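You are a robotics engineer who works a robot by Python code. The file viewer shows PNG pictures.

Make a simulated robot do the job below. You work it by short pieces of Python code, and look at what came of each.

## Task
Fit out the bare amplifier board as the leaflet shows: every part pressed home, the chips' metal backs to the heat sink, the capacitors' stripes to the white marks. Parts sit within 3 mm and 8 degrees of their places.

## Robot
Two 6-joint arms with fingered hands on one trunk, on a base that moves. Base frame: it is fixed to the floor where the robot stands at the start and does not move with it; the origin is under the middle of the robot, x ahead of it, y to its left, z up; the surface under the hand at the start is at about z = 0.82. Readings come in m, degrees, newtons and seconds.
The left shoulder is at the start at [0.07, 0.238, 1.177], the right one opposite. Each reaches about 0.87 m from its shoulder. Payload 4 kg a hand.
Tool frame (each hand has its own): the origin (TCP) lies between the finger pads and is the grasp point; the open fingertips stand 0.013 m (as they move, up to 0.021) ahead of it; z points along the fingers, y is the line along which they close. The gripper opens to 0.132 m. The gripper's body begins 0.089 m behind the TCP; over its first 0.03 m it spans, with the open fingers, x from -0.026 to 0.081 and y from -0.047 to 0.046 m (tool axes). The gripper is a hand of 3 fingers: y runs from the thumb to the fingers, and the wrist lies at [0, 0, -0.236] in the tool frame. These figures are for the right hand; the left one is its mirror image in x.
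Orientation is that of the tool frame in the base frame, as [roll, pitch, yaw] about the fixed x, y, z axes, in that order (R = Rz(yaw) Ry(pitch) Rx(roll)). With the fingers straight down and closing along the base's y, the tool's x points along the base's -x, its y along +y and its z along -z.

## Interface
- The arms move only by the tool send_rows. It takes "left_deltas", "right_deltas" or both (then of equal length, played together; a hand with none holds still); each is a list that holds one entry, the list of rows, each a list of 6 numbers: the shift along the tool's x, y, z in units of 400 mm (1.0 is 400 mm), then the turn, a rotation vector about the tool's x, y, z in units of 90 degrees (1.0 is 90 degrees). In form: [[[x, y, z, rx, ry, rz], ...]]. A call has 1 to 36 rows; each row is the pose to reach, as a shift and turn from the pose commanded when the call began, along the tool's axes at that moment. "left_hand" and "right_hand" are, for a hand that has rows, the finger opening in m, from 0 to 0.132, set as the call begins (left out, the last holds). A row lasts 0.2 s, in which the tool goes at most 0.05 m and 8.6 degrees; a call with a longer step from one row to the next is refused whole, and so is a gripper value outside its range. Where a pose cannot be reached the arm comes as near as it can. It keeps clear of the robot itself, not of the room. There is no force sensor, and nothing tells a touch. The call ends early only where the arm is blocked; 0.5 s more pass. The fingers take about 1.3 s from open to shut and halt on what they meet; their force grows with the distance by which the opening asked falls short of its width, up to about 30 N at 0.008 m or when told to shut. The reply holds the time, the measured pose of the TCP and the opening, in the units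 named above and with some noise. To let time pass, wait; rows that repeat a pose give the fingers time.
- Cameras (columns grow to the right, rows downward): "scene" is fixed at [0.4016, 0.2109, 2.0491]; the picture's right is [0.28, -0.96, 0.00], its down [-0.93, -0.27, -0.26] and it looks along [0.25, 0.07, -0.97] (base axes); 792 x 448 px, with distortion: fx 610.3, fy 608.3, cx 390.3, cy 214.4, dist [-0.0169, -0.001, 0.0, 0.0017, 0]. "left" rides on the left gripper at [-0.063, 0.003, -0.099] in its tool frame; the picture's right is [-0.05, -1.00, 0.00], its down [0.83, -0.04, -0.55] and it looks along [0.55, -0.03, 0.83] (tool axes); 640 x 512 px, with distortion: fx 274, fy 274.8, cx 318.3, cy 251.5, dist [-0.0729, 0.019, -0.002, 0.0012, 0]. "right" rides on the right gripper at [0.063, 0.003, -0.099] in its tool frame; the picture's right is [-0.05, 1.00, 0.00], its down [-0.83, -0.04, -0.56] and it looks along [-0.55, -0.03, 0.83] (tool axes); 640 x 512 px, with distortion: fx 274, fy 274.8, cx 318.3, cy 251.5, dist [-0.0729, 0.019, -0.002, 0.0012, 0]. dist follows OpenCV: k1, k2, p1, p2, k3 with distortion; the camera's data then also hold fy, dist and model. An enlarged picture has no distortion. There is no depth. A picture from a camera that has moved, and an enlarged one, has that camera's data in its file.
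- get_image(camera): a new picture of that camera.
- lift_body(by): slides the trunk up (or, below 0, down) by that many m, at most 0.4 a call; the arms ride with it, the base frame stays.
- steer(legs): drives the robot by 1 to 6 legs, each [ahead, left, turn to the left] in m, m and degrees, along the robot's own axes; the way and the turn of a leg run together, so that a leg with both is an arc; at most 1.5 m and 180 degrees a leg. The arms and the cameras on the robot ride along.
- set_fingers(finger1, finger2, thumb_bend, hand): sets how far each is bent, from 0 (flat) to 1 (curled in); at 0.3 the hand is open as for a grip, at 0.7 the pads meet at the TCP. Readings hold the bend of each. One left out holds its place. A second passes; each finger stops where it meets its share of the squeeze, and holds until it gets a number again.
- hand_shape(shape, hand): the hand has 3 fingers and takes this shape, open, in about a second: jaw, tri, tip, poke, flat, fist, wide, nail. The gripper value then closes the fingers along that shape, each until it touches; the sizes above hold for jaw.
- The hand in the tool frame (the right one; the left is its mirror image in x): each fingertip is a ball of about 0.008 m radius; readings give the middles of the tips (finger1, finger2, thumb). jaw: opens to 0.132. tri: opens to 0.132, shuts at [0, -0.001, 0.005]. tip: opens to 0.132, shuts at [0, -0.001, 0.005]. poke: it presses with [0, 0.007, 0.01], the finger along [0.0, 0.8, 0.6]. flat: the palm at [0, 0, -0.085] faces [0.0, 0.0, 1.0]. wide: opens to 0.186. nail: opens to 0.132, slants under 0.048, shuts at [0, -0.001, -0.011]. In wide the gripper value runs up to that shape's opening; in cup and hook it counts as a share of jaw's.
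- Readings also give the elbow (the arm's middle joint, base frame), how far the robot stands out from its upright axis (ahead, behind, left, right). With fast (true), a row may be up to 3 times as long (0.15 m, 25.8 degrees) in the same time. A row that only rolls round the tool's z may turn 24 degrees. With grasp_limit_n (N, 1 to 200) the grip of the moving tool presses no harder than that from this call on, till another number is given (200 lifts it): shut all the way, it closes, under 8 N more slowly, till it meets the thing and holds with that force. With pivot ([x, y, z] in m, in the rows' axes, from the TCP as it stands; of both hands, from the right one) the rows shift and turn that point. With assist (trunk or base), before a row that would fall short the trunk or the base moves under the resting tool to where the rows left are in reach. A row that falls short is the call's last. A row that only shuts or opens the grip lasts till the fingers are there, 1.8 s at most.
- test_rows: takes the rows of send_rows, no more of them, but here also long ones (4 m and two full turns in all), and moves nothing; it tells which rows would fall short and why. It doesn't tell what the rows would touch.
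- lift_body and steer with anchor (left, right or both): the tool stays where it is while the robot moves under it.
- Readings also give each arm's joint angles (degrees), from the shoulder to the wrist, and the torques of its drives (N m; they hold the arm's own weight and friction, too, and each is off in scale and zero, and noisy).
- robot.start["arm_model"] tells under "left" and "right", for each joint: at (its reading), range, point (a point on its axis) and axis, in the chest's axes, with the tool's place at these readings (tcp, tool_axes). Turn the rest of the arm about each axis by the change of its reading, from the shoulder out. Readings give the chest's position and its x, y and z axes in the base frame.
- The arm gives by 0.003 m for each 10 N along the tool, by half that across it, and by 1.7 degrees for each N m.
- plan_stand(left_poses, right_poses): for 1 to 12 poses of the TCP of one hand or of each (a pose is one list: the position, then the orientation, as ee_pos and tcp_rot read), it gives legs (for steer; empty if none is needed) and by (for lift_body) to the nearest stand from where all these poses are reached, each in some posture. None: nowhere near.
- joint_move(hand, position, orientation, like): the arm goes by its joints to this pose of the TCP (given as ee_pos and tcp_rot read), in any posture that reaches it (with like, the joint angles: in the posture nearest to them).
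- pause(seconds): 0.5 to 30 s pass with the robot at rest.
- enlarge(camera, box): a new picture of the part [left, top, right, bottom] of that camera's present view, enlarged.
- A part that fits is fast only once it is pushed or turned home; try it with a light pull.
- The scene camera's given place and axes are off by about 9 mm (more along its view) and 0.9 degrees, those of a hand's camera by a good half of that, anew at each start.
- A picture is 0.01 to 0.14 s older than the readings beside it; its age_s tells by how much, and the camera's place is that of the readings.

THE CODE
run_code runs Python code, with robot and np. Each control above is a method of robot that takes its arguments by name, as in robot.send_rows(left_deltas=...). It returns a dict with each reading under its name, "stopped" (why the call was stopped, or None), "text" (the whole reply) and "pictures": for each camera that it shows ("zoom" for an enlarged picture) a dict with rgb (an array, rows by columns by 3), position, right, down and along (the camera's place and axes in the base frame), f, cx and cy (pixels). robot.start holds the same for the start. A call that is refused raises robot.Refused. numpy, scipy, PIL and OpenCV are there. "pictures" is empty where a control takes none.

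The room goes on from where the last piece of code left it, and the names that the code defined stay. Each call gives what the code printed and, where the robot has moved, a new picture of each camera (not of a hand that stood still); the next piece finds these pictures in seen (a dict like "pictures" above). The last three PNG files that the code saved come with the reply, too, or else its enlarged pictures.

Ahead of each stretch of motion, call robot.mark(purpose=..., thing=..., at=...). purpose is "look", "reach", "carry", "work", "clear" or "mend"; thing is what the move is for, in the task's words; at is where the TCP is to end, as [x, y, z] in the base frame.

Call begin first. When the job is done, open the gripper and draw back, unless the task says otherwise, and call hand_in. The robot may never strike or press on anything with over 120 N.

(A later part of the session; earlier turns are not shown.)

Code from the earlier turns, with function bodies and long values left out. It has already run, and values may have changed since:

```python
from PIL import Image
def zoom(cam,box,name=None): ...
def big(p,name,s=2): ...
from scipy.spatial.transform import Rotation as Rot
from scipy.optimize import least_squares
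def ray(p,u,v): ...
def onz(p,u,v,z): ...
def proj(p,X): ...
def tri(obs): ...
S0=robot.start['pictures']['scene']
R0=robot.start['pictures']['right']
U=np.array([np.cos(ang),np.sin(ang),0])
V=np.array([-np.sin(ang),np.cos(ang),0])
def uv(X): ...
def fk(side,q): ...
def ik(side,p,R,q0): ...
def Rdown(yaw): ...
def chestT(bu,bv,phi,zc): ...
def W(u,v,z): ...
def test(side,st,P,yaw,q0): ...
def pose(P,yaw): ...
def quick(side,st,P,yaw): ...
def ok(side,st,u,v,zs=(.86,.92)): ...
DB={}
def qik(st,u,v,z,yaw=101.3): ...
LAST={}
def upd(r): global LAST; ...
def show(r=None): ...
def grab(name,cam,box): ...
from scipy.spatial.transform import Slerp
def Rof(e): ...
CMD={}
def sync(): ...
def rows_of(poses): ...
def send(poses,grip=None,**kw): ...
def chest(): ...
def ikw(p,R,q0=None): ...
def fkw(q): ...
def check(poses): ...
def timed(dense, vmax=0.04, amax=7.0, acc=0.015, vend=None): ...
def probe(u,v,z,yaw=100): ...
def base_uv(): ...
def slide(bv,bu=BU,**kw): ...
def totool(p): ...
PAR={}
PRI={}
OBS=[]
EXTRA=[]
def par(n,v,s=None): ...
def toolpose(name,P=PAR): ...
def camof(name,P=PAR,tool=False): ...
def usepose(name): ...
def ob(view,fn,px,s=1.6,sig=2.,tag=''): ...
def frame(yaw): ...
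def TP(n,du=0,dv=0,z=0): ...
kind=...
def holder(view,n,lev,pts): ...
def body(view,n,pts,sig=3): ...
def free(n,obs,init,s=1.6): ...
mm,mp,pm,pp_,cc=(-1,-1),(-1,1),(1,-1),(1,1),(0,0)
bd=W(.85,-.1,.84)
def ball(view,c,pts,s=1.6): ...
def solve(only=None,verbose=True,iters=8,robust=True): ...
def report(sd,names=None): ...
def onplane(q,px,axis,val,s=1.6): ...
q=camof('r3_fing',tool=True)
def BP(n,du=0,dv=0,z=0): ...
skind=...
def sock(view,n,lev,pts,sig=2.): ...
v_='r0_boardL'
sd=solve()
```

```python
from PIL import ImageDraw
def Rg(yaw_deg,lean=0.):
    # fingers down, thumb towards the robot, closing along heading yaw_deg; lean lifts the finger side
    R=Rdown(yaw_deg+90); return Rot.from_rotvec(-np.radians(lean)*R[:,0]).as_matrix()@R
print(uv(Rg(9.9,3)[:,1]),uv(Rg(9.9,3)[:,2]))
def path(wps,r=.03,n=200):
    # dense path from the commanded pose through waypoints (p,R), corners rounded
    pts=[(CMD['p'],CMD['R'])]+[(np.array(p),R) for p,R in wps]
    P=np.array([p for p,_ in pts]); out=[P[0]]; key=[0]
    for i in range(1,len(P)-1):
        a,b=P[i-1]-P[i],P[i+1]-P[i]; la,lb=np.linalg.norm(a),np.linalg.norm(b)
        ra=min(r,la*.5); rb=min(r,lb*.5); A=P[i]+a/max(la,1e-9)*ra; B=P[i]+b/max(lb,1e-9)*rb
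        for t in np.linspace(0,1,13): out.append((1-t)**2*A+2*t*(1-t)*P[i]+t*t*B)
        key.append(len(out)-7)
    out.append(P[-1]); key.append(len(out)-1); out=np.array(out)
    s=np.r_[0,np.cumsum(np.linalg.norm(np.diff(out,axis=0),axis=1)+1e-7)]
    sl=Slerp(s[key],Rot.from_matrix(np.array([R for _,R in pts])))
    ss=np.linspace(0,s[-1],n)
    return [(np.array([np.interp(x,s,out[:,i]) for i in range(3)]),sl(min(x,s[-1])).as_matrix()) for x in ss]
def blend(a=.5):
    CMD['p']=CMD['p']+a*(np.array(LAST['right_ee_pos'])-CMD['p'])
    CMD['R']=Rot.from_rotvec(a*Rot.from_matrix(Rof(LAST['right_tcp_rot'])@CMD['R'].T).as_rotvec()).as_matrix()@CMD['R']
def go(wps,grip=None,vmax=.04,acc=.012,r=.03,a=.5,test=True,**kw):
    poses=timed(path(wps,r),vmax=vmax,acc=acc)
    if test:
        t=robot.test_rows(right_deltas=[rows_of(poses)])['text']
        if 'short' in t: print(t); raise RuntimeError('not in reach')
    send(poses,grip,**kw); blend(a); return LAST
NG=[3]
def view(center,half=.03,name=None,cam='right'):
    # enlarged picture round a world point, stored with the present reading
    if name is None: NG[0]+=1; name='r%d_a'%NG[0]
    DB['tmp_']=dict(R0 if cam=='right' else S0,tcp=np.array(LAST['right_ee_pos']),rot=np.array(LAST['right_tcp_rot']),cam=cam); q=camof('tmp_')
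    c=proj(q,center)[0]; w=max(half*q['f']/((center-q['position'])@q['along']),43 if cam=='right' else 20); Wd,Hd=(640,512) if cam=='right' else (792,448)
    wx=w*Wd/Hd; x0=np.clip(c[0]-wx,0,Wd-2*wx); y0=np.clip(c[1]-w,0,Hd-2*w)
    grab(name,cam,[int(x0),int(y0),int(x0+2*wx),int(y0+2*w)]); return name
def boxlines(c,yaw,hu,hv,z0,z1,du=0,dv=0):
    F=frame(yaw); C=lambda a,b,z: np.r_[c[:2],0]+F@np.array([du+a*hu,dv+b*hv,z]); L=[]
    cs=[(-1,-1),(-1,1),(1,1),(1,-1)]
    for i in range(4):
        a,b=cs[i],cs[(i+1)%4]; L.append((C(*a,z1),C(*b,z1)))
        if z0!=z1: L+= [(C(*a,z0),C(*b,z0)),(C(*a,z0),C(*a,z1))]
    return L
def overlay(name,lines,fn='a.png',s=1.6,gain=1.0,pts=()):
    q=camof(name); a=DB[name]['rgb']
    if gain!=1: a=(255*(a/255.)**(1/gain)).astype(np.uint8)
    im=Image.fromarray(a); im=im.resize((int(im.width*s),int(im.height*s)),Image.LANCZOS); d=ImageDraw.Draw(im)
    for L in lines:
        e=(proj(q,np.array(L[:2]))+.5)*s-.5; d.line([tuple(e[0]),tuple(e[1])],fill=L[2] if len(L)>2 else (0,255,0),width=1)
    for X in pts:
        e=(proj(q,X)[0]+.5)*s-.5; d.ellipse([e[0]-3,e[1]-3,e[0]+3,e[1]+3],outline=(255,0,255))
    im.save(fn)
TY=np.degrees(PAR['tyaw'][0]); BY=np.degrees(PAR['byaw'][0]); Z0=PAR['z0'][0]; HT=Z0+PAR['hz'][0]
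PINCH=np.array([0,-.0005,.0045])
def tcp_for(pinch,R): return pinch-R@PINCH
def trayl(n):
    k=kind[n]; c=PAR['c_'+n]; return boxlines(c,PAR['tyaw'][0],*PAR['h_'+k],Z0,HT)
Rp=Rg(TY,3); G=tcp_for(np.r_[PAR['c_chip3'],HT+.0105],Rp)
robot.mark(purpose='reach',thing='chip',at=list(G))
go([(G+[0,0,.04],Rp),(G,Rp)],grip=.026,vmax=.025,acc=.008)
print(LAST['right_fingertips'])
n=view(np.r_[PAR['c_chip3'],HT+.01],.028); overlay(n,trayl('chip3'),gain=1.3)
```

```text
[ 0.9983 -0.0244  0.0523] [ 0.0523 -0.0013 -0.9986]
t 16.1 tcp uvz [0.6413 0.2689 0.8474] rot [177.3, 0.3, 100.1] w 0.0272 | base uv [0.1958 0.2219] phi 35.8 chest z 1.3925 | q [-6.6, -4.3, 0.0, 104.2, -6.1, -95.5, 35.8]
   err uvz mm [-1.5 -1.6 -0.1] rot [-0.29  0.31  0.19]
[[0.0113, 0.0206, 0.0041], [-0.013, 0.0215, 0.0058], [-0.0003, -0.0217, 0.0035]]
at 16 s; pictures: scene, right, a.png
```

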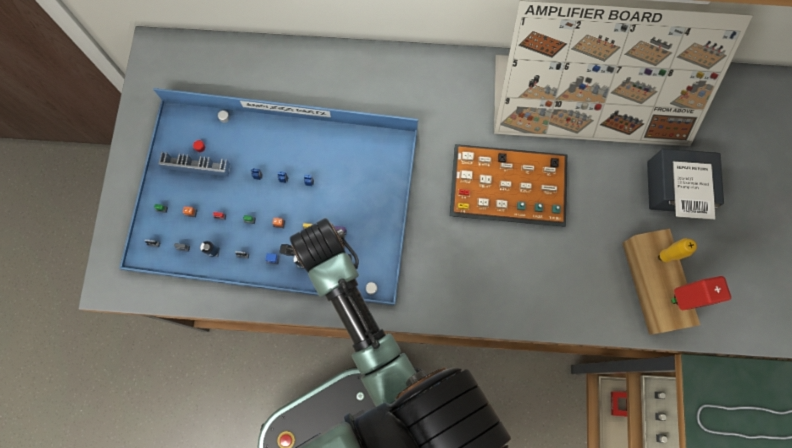

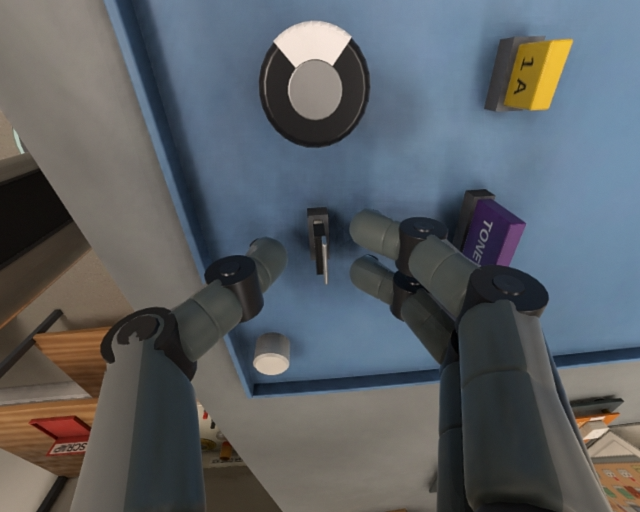

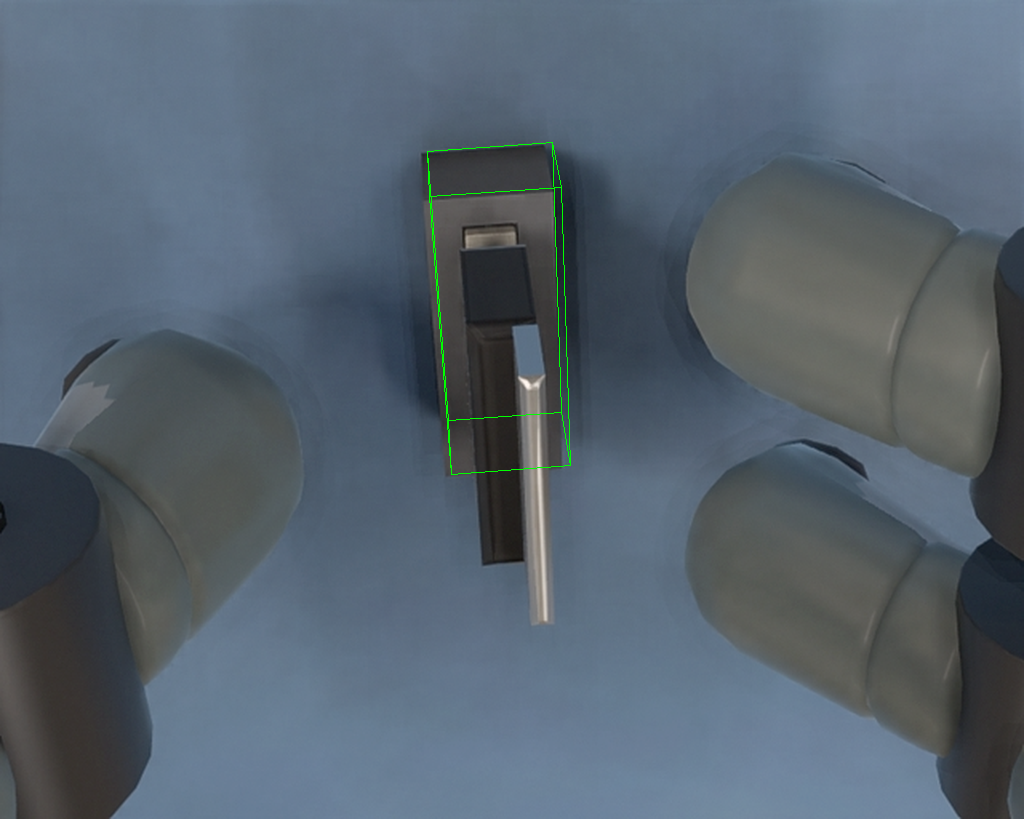

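```python
holder('r4_a','chip3','t',{mp:(423,200),pp_:(553,191),mm:(446,474)}); holder('r4_a','chip3','b',{mp:(421,153),pp_:(545,143)})
view(np.r_[PAR['c_f1'],HT],.02,'r4_f1'); view(np.r_[PAR['c_tone'],HT],.03,'r4_tone')
overlay('r4_f1',trayl('f1'),'b.png'); overlay('r4_tone',trayl('tone'),'c.png')
robot.mark(purpose='reach',thing='chip',at=list(G))
d=G-np.array(LAST['right_ee_pos']); d[2]=0
send([(CMD['p']+d,CMD['R'])])
send([(CMD['p'],CMD['R'])],grip=0.0); print(LAST['right_fingertips'],LAST['right_bend'],LAST['right_joint torques'])
n=view(np.r_[PAR['c_chip3'],HT+.01],.028); overlay(n,trayl('chip3'),gain=1.3)
```

```text
t 16.6 tcp uvz [0.6441 0.2709 0.849 ] rot [177.3, 0.3, 100.1] w 0.0272 | base uv [0.1958 0.2219] phi 35.8 chest z 1.3925 | q [-6.0, -4.4, 0.0, 103.7, -6.2, -95.6, 35.8]
   err uvz mm [ 0.5 -0.3  1.6] rot [-0.15  0.15  0.1 ]
t 18.5 tcp uvz [0.6417 0.2721 0.8479] rot [177.4, 0.2, 100.1] w 0.001 | base uv [0.1958 0.2219] phi 35.8 chest z 1.3934 | q [-6.1, -4.5, 0.0, 103.7, -6.2, -95.6, 35.8]
   err uvz mm [-1.9  0.8  0.5] rot [-0.04  0.25  0.1 ]
[[0.0121, 0.0072, 0.004], [-0.0112, 0.0079, 0.0047], [0.0007, -0.0073, 0.0025]] [0.71, 0.7, 0.71] [5.86, -1.06, -0.13, 6.19, -0.56, 0.21, 0.08]
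at 19 s; pictures: scene, right, b.png, c.png, a.png
```

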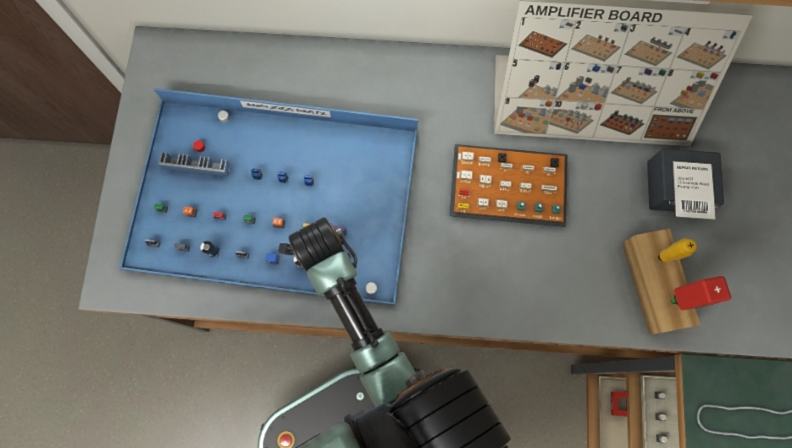

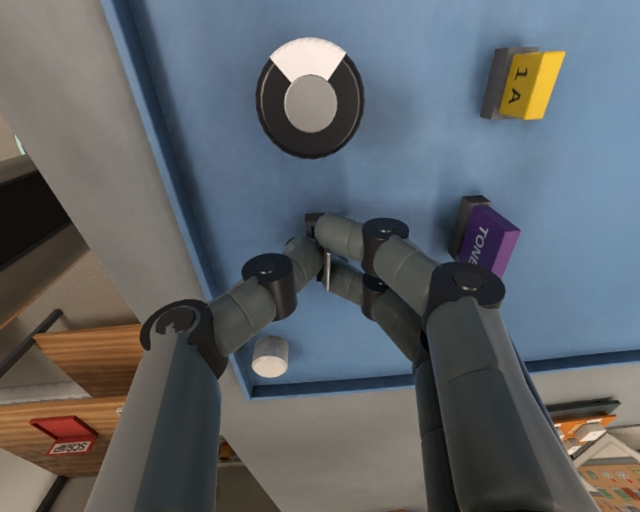

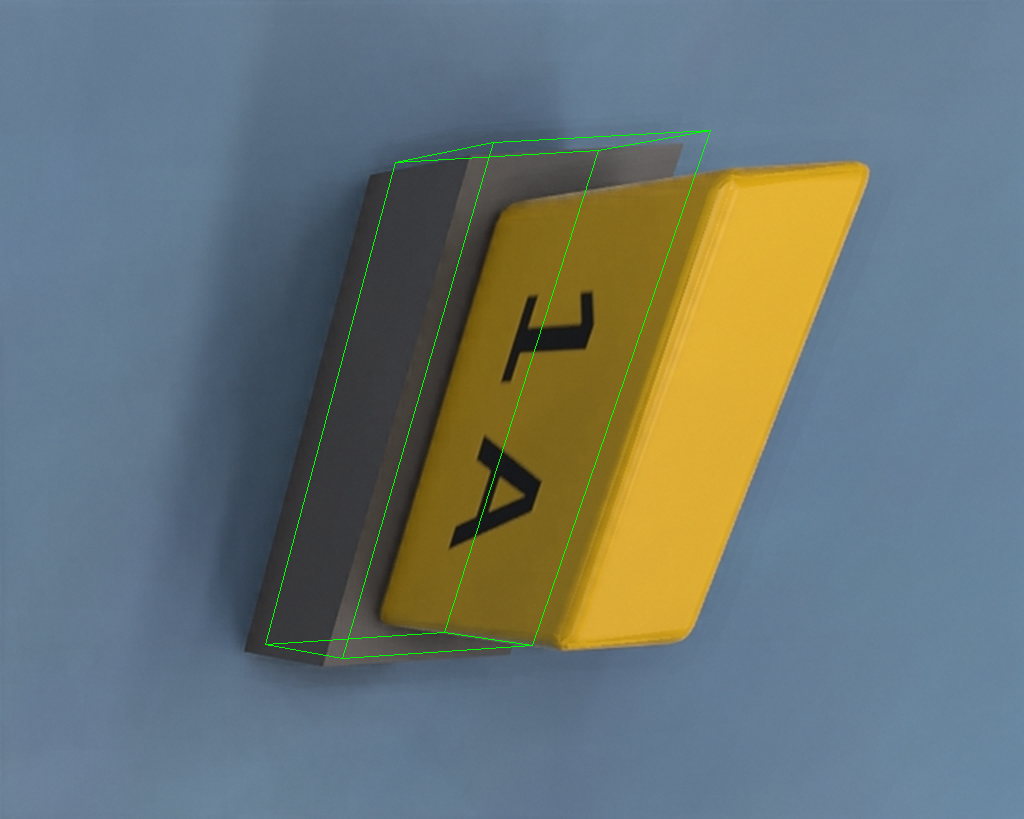

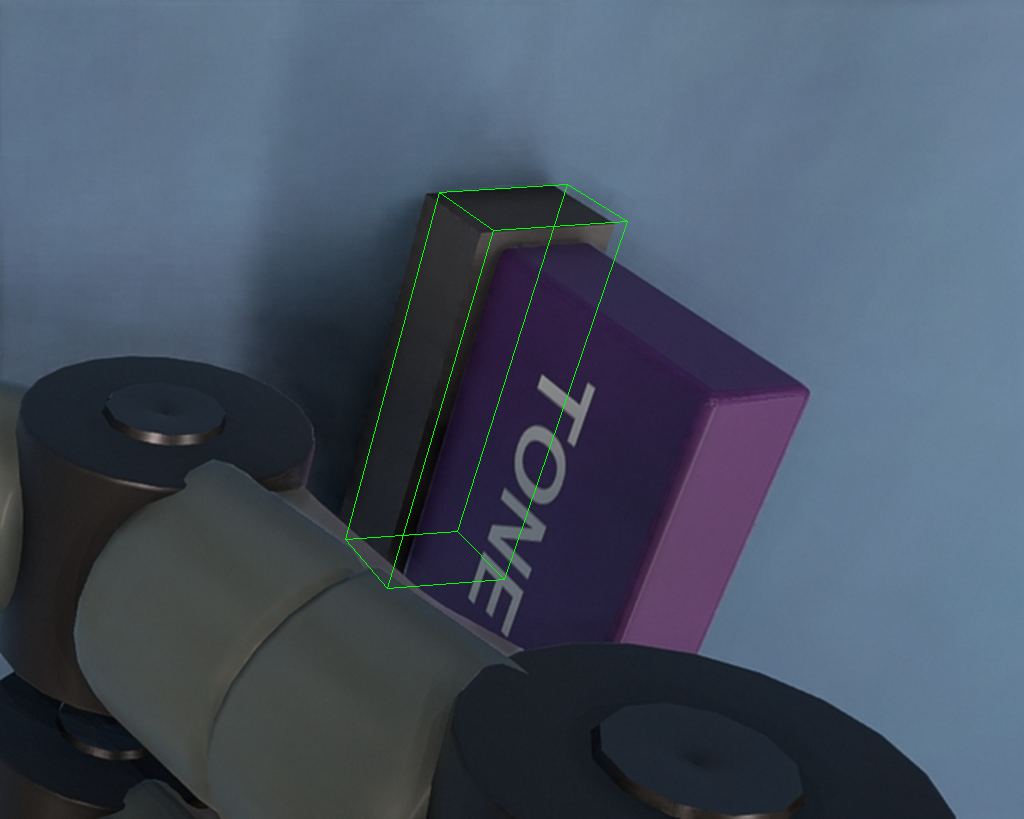

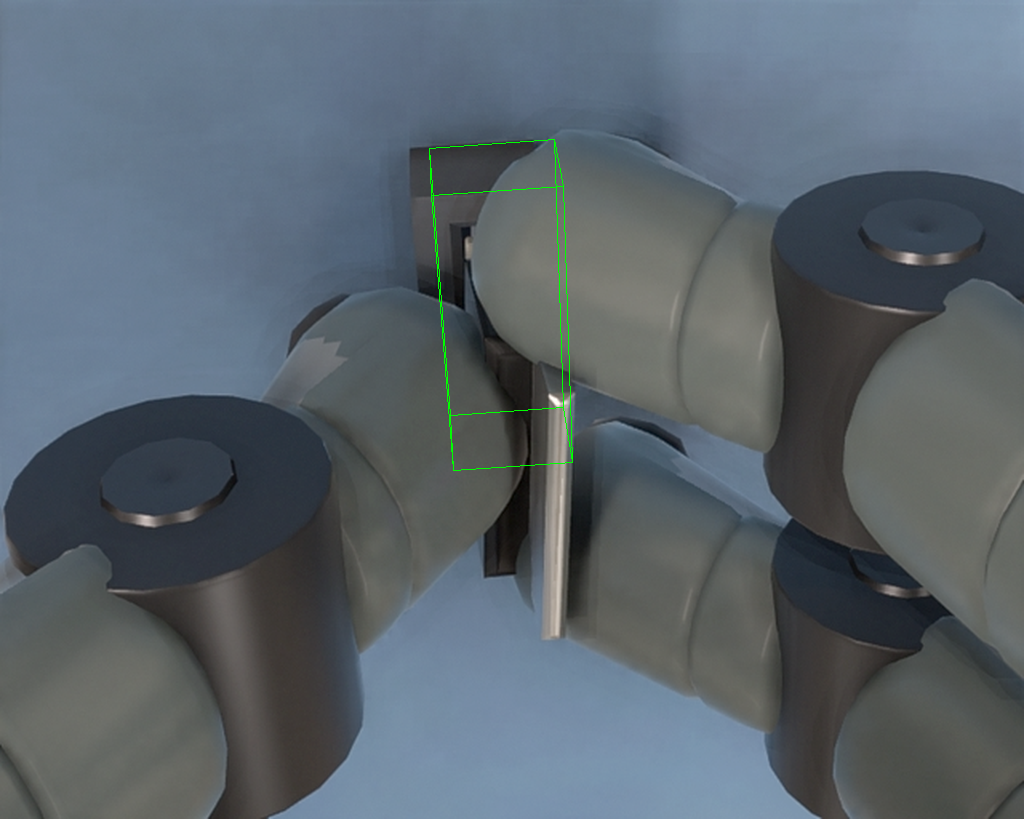

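```python
holder('r4_f1','f1','t',{mp:(466,157),pp_:(684,143),mm:(324,666)}); holder('r4_f1','f1','b',{mp:(371,175),mm:(245,652)})
holder('r4_tone','tone','t',{mp:(481,233),pp_:(614,223)}); holder('r4_tone','tone','b',{mp:(427,194),pp_:(554,186)})
robot.mark(purpose='carry',thing='chip',at=list(CMD['p']+[0,0,.04]))
go([(CMD['p']+[0,0,.04],CMD['R'])],vmax=.012,acc=.004,a=.3); print(LAST['right_fingertips'],LAST['right_bend'],LAST['right_joint torques'])
def handview(name=None,box=(270,195,385,305)):
    if name is None: NG[0]+=1; name='r%d_a'%NG[0]
    grab(name,'right',list(box)); return name
n=handview(); overlay(n,[],gain=1.5); print(n)
```

```text
t 20.3 tcp uvz [0.6438 0.2716 0.8906] rot [177.3, 0.3, 100.0] w 0.0 | base uv [0.1959 0.2219] phi 35.8 chest z 1.3934 | q [-5.2, -5.0, 0.0, 110.3, -6.9, -102.9, 34.9]
   err uvz mm [0.3 0.3 3.2] rot [-0.15  0.15 -0.  ]
[[0.0125, 0.0024, 0.0024], [-0.0115, 0.007, 0.0042], [0.0, -0.0026, 0.0019]] [0.73, 0.71, 0.73] [5.75, -1.32, -0.46, 5.45, -0.02, 0.05, 0.11]
r6_a
at 20 s; pictures: scene, right, a.png
```

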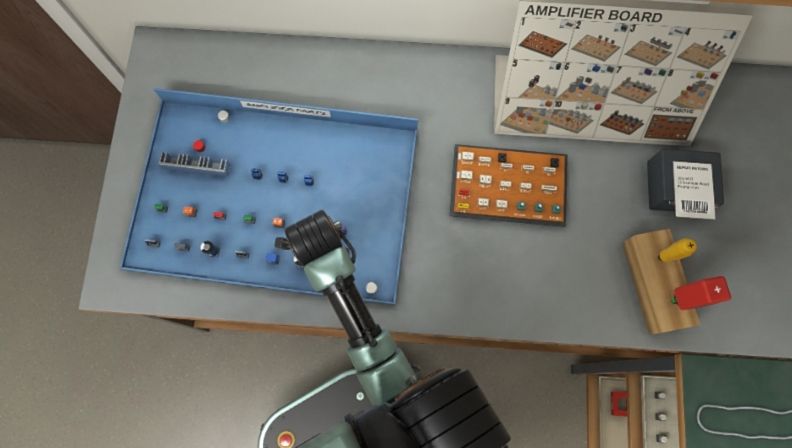

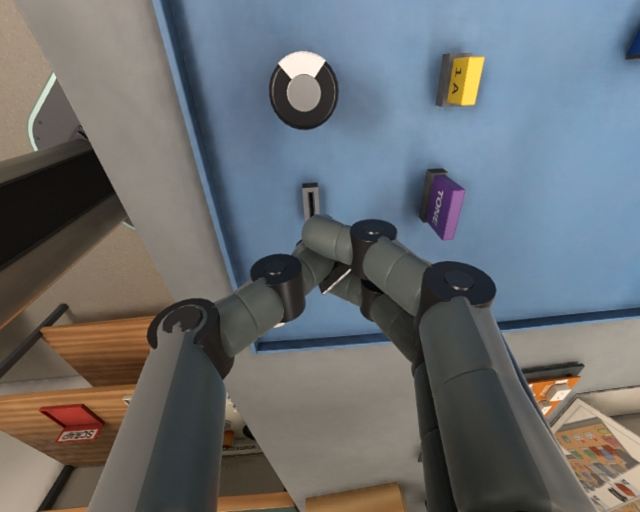

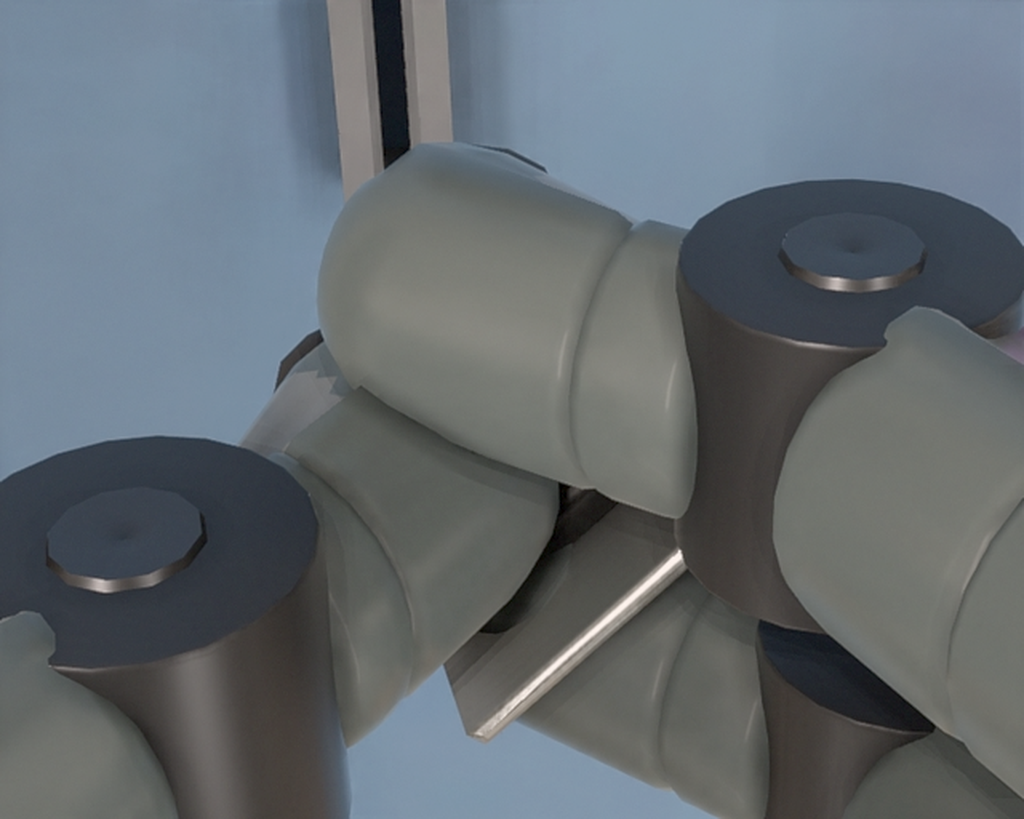

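```python
grab('r6_b','right',[305,250,365,300]); overlay('r6_b',[],'a.png',gain=2.2)
sd=solve(); report(sd,['mt','mr','dr4','dr3','z0','zb','c_chip3','c_IC1','tyaw','byaw'])
q=camof('r6_a',tool=True)
for z in (-.004,-.006,-.008): print([onplane(q,px,2,z)*1000 for px in [(480,735),(683,557)]])
```

```text
rms 0.42286289718368364 step 1.7288546114048352e-10
   s_tray1 f1 hb 1-1 [-0.3323  2.4983]
mt [ 3.3 -0.5  5.4] [0.6 0.4 0.9]
mr [-6.1  3.3  5. ] [1.6 1.8 2.1]
dr4 [ 0.2  0.3  0.4  0.8  0.3 -1. ] [0.4 0.4 0.4 1.8 1.8 1.4]
dr3 [ 0.1 -0.5 -0.3 -1.1  0.  -0.1] [0.4 0.4 0.4 1.7 1.8 1.3]
z0 [824.6] [1.1]
zb [836.7] [1.2]
c_chip3 [642.3 270.4] [0.4 0.5]
c_IC1 [889.  -65.2] [0.8 0.7]
tyaw [173.1] [2.5]
byaw [198.5] [2.1]
[array([-15.401 ,   0.7154,  -4.    ]), array([-2.9076, 12.5444, -4.    ])]
[array([-13.5772,   0.7554,  -6.    ]), array([-1.3627, 12.3204, -6.    ])]
[array([-11.7534,   0.7955,  -8.    ]), array([ 0.1823, 12.0964, -8.    ])]
at 20 s; pictures: a.png
```

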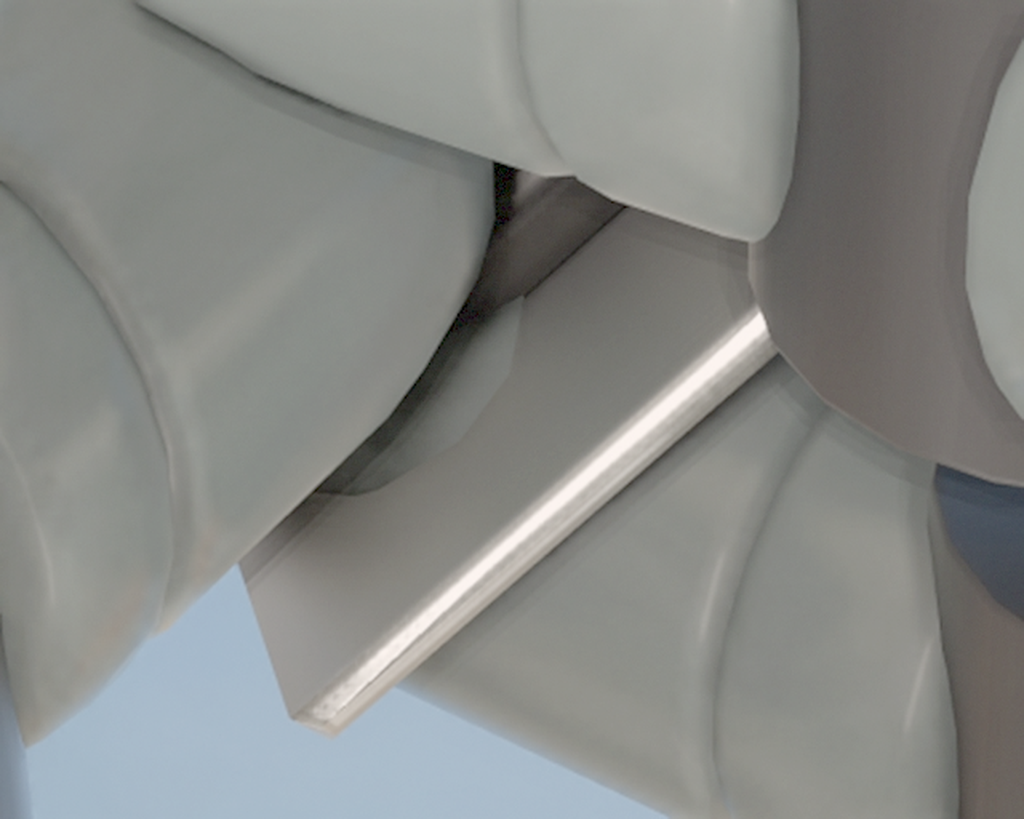

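```python
par('cb',[.0023,.01,.012,.022,.029,.0007],.005)  # half thick, half length, body bottom, body top, tab top, tab front
def chipobs(view,n,items):
    for (uf,b,zi),px in items:
        ob(view,TP(n,(lambda P,uf=uf: P['cb'][5] if uf=='f' else (.5*(P['cb'][5]+P['cb'][0]) if uf=='m' else uf*P['cb'][0])),lambda P,b=b:b*P['cb'][1],lambda P,zi=zi:P['z0'][0]+P['cb'][zi]),px,tag=f'chip {uf}{b}{zi}')
chipobs('r4_a','chip3',[((-1,1,2),(461,251)),((1,1,2),(526,245)),((-1,1,3),(468,323)),((-1,-1,3),(482,565)),(('f',1,3),(513,326)),((1,1,3),(537,324)),(('f',1,4),(518,377)),((1,1,4),(545,376)),(('f',-1,4),(530,624)),((1,-1,4),(554,624))])
chipobs('r3_chip','chip3',[((-1,1,2),(454,266)),((1,1,2),(517,260)),((-1,1,3),(451,305)),((1,1,3),(518,302)),((-1,-1,3),(477,583)),(('m',1,4),(505,333)),(('m',-1,4),(529,614))])
chipobs('r0_tray1','chip3',[((-1,-1,3),(671,322)),((-1,1,3),(826,284)),((-1,-1,2),(608,321)),((1,-1,2),(597,356)),(('m',-1,4),(710,350)),(('m',1,4),(863,312))])
sd=solve(only=['cb'],iters=3); report(sd,['cb','hz'])
cb=PAR['cb']; HT_,HL=cb[0],cb[1]; ZB,ZT,YF=cb[2]-cb[3],cb[4]-cb[3],cb[5]
def px2(q,px,s=1.6): return (np.array(px,float)+.5)/s-.5
def fitpose(view,points,lines,T0,prior=(.01,.5),extra=None,tool=True):
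    # points: (X,px); lines: (A,B,px). T0=(R,t) of the part in the tool frame
    R0_,t0=T0
    def T(x): return Rot.from_rotvec(x[3:]).as_matrix()@R0_,t0+x[:3]
    def f(x):
        R,t=T(x); r=[]
        for vw,pp,ll in zip(*([[view],[points],[lines]] if isinstance(view,str) else [view,points,lines])):
            q=camof(vw,tool=tool)
            for X,px in pp: r+=list((proj(q,R@np.array(X)+t)[0]-px2(q,px))/1.3)
            for A,B,px in ll:
                a,b=proj(q,np.array([R@np.array(A)+t,R@np.array(B)+t])); d=(b-a)/np.linalg.norm(b-a); e=px2(q,px)-a; r.append((d[0]*e[1]-d[1]*e[0])/1.3)
        r+=list(x[:3]/prior[0])+list(x[3:]/prior[1])
        if extra: r+=list(extra(R,t))
        return np.array(r)
    s=least_squares(f,np.zeros(6),x_scale=[.001]*3+[.02]*3); sdv=np.sqrt(np.diag(np.linalg.inv(s.jac.T@s.jac)))
    R,t=T(s.x); print('res',s.fun.round(1)); print('t mm',(t*1000).round(1),'sd',(sdv[:3]*1000).round(1),'rot sd',np.degrees(sdv[3:]).round(1)); return R,t
# part frame: X = back (u), Y = left (v), Z = up. upright in the tool frame:
RP0=np.array([[0,1,0],[1,0,0],[0,0,-1.]])
R0g=Rot.from_euler('z',43,degrees=True).as_matrix()@RP0
Tc=fitpose('r6_b',[((YF,-HL,ZT),(291,716)),((HT_,-HL,ZT),(333,737)),((YF,-HL,0),(247,587))],
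   [((YF,-HL,0),(YF,HL,0),(626,207)),((YF,-HL,0),(YF,HL,0),(526,295)),((HT_,-HL,ZT),(HT_,HL,ZT),(778,354)),((YF,-HL,ZT),(YF,HL,ZT),(757,309))],(R0g,np.array([-.005,.004,.001])),prior=(.004,.3))
print(Rot.from_matrix(RP0.T@Tc[0]).as_euler('xyz',degrees=True))
```

```text
rms 0.4446183862269652 step 9.904046116071132e-11
   s_tray1 f1 hb 1-1 [-0.3323  2.4983]
cb [ 2.3  9.8 11.7 22.  28.8  0.6] [0.  0.  0.2 0.1 0.1 0.1]
hz [7.7] [7.7]
res [ 2.6  1.5  0.9  4.3 -4.5 -6.9 -2.9 -4.4  3.   2.9 -1.8  0.3  1.8  0.8 -0.1  0.4]
t mm [-12.4   5.4   8.3] sd [1.6 0.1 1.8] rot sd [0.7 1.3 0.6]
[-11.5973   7.6194 -51.0607]
at 20 s; pictures: none, as the robot has not moved
```

```python
robot.mark(purpose='mend',thing='chip',at=list(CMD['p']))
upd(robot.set_fingers(finger1=0.55,hand='right')); show(); print(LAST['right_fingertips'],LAST['right_bend'])
n=handview(box=(275,205,382,301)); overlay(n,[],gain=1.8); print(n)
```

```text
t 21.5 tcp uvz [0.6441 0.2716 0.8904] rot [177.3, 0.3, 100.0] w 0.023 | base uv [0.1958 0.2219] phi 35.8 chest z 1.3934 | q [-5.1, -4.9, 0.0, 110.2, -6.9, -102.9, 34.9]
[[0.0114, 0.035, 0.0054], [-0.0119, 0.0083, 0.0039], [-0.0005, -0.0013, 0.0011]] [0.54, 0.7, 0.73]
r7_a
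at 21 s; pictures: scene, right, a.png
```

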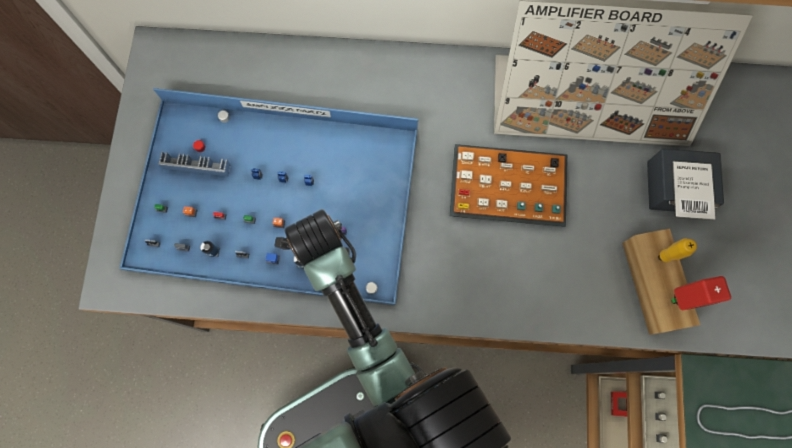

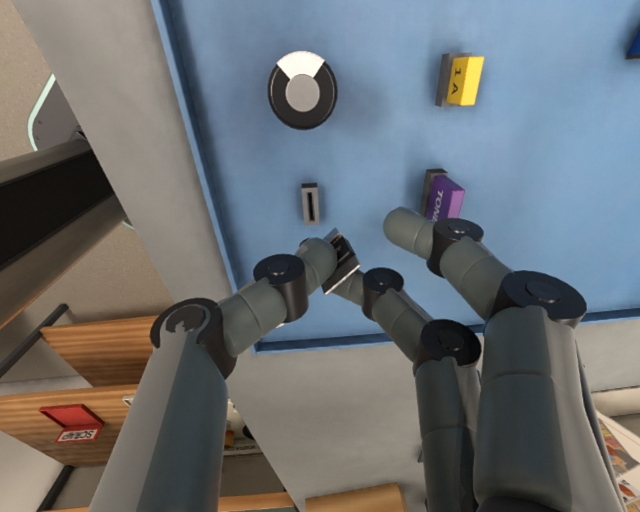

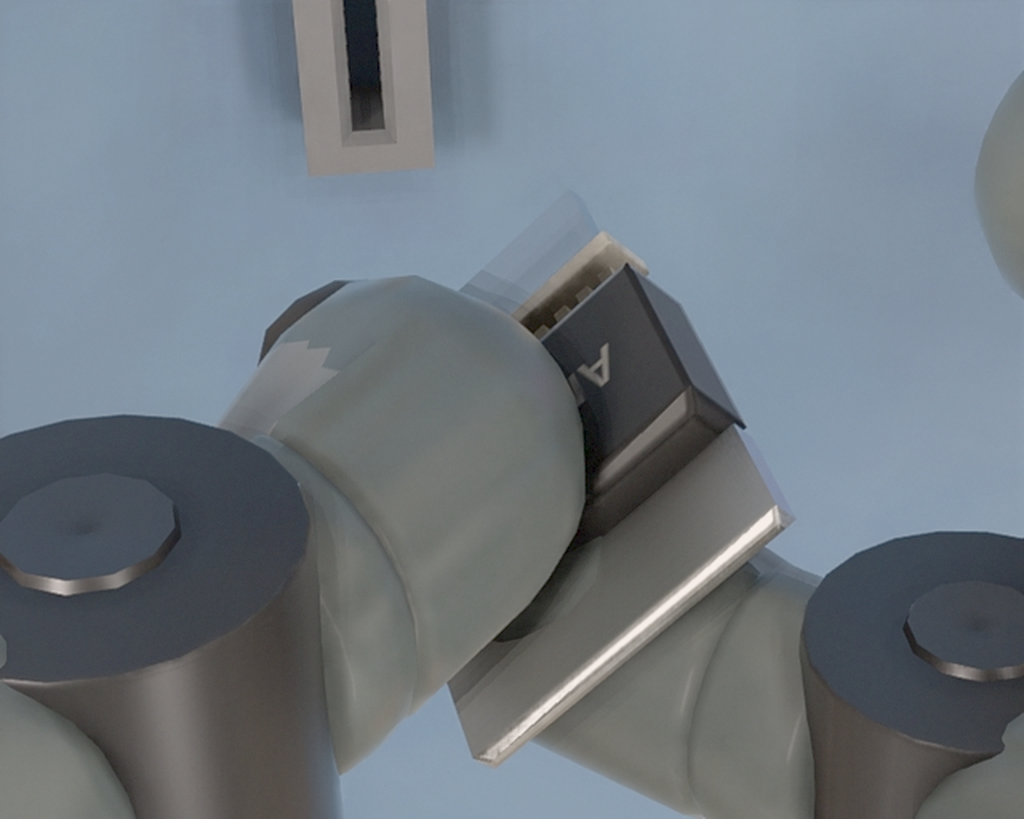

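```python
def partlines(R,t,boxes,col=(0,255,0)):
    L=[]
    for (x0,x1,y0,y1,z0,z1) in boxes:
        for a,b in boxlines(np.array([(x0+x1)/2,(y0+y1)/2]),0,(x1-x0)/2,(y1-y0)/2,z0,z1): L.append((R@a+t,R@b+t,col))
    return L
def toworld(name,T):
    t,R=toolpose(name); return R@T[0],t+R@T[1]
CHIP=[(-HT_,HT_,-HL,HL,ZB,0),(YF,HT_,-HL,HL,0,ZT)]
Tc=fitpose('r7_a',[((-HT_,HL,ZB),(628,264)),((HT_,HL,ZB),(681,305)),((-HT_,HL,0),(693,386)),((HT_,HL,0),(746,428)),((YF,HL,ZT),(777,507)),((HT_,HL,ZT),(795,520)),((YF,-HL,ZT),(472,756)),((HT_,-HL,ZT),(497,767))],
   [((YF,-HL,0),(YF,-HL,ZT),(448,683))],(R0g,np.array([-.005,.004,.001])),prior=(.005,.3))
print(Rot.from_matrix(RP0.T@Tc[0]).as_euler('xyz',degrees=True))
q=camof('r7_a',tool=True); R,t=Tc
def inpart(q,T,px,axis,val):
    o,d=ray(q,*px2(q,px)); o=T[0].T@(o-T[1]); d=T[0].T@d; return (o+d*(val-o[axis])/d[axis])*1000
print('blade tip',inpart(q,Tc,(570,191),0,0),'shoulder',inpart(q,Tc,(603,232),0,-.0018),inpart(q,Tc,(648,271),0,.0018))
for tip in LAST['right_fingertips']: print((R.T@(np.array(tip)-t)*1000).round(1))
overlay('r7_a',partlines(*toworld('r7_a',Tc),CHIP),gain=1.8)
```

```text
res [-0.2 -0.6 -0.2  0.  -0.3  0.6  0.7  0.7 -0.6 -0.9  0.5  0.2  0.6 -0.3 -0.9  0.3  0.3  0.2  0.5 -0.4  0.8  0.3  0.4]
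t mm [-3.9  6.6 -0.8] sd [0.2 0.  0.3] rot sd [0.4 0.5 0.4]
[ -5.4795  13.4806 -49.753 ]
blade tip [  0.       8.0402 -21.2085] shoulder [ -1.8      9.2708 -14.1817] [  1.8      9.2864 -13.6601]
[ 8.  31.8 -1.4]
[ 8.1 -3.6 -3.2]
[-7.  -3.5 -3.9]
at 21 s; pictures: a.png
```

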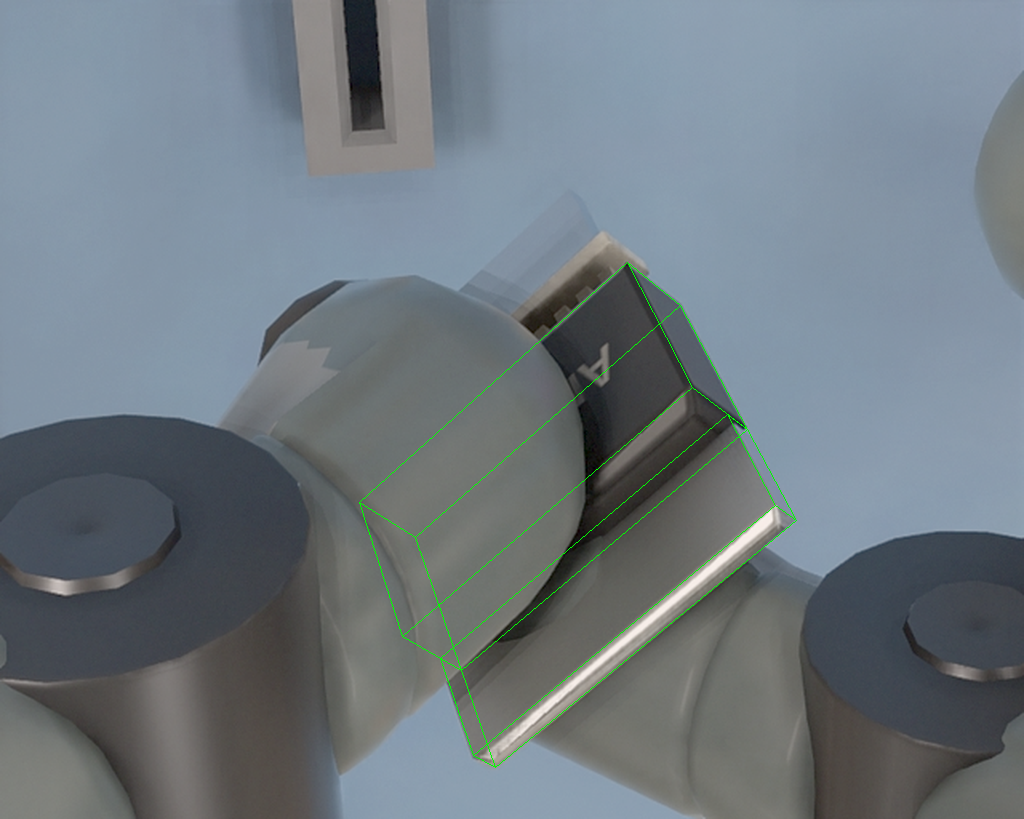

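```python
TY=np.degrees(PAR['tyaw'][0]); BY=np.degrees(PAR['byaw'][0]); Z0=PAR['z0'][0]; HT=Z0+PAR['hz'][0]; ZBD=PAR['zb'][0]
def hand_for(T,pw,Rw=None):
    Rw=frame(PAR['byaw'][0]) if Rw is None else Rw
    Rh=Rw@T[0].T; return pw-Rh@T[1],Rh
def boardlines(names=None):
    L=[]; zb=PAR['zb'][0]; by=PAR['byaw'][0]
    for n,k in skind.items():
        if names and n not in names: continue
        if k!='sh': L+=boxlines(PAR['c_'+n],by,*PAR['k_'+k],zb,zb)
        if k!='bd': L+=[(a,b,(0,200,255)) for a,b in boxlines(PAR['c_'+n],by,*(PAR['k_'+k]-.0018 if k!='sh' else PAR['s_'+k]),zb+.008,zb+.008)]
    return L
ph,Rh=hand_for(Tc,np.r_[PAR['c_IC1'],ZBD+.008+.0212+.016]); print(uv(ph),Rot.from_matrix(Rh).as_euler('xyz',degrees=True),uv(Rh[:,2]),ikw(ph,Rh))
robot.mark(purpose='carry',thing='chip',at=list(ph))
Rm_=Slerp([0,1],Rot.from_matrix([CMD['R'],Rh]))
go([(W(.72,.17,.905),Rm_(.35).as_matrix()),(ph+np.array([0,0,.022])-.02*U+.03*V,Rh),(ph,Rh)],vmax=.035,acc=.008,r=.05)
print(LAST['right_fingertips'],LAST['right_bend'])
n=handview(box=(255,170,395,300)); overlay(n,boardlines()+partlines(*toworld(n,Tc),CHIP),gain=1.3); print(n)
```

```text
[ 0.8822 -0.0675  0.8793] [167.0379   6.628  149.7244] [ 0.233   0.0932 -0.968 ] (array([-14.4422,  61.1891,   0.    ,  73.4116,  66.5427, -53.6645, -29.233 ]), np.float64(4.735731041882832e-13))
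t 25.7 tcp uvz [ 0.8818 -0.0657  0.8795] rot [166.9, 6.6, 149.9] w 0.023 | base uv [0.1958 0.2219] phi 35.8 chest z 1.3937 | q [-15.3, 61.8, 0.0, 74.1, 67.3, -53.1, -29.0]
   err uvz mm [-0.4  1.9  0.2] rot [ 0.12 -0.07  0.19]
[[0.0123, 0.0365, 0.0056], [-0.0117, 0.0083, 0.0054], [-0.0005, -0.0013, 0.0011]] [0.53, 0.7, 0.73]
r8_a
at 26 s; pictures: scene, right, a.png
```

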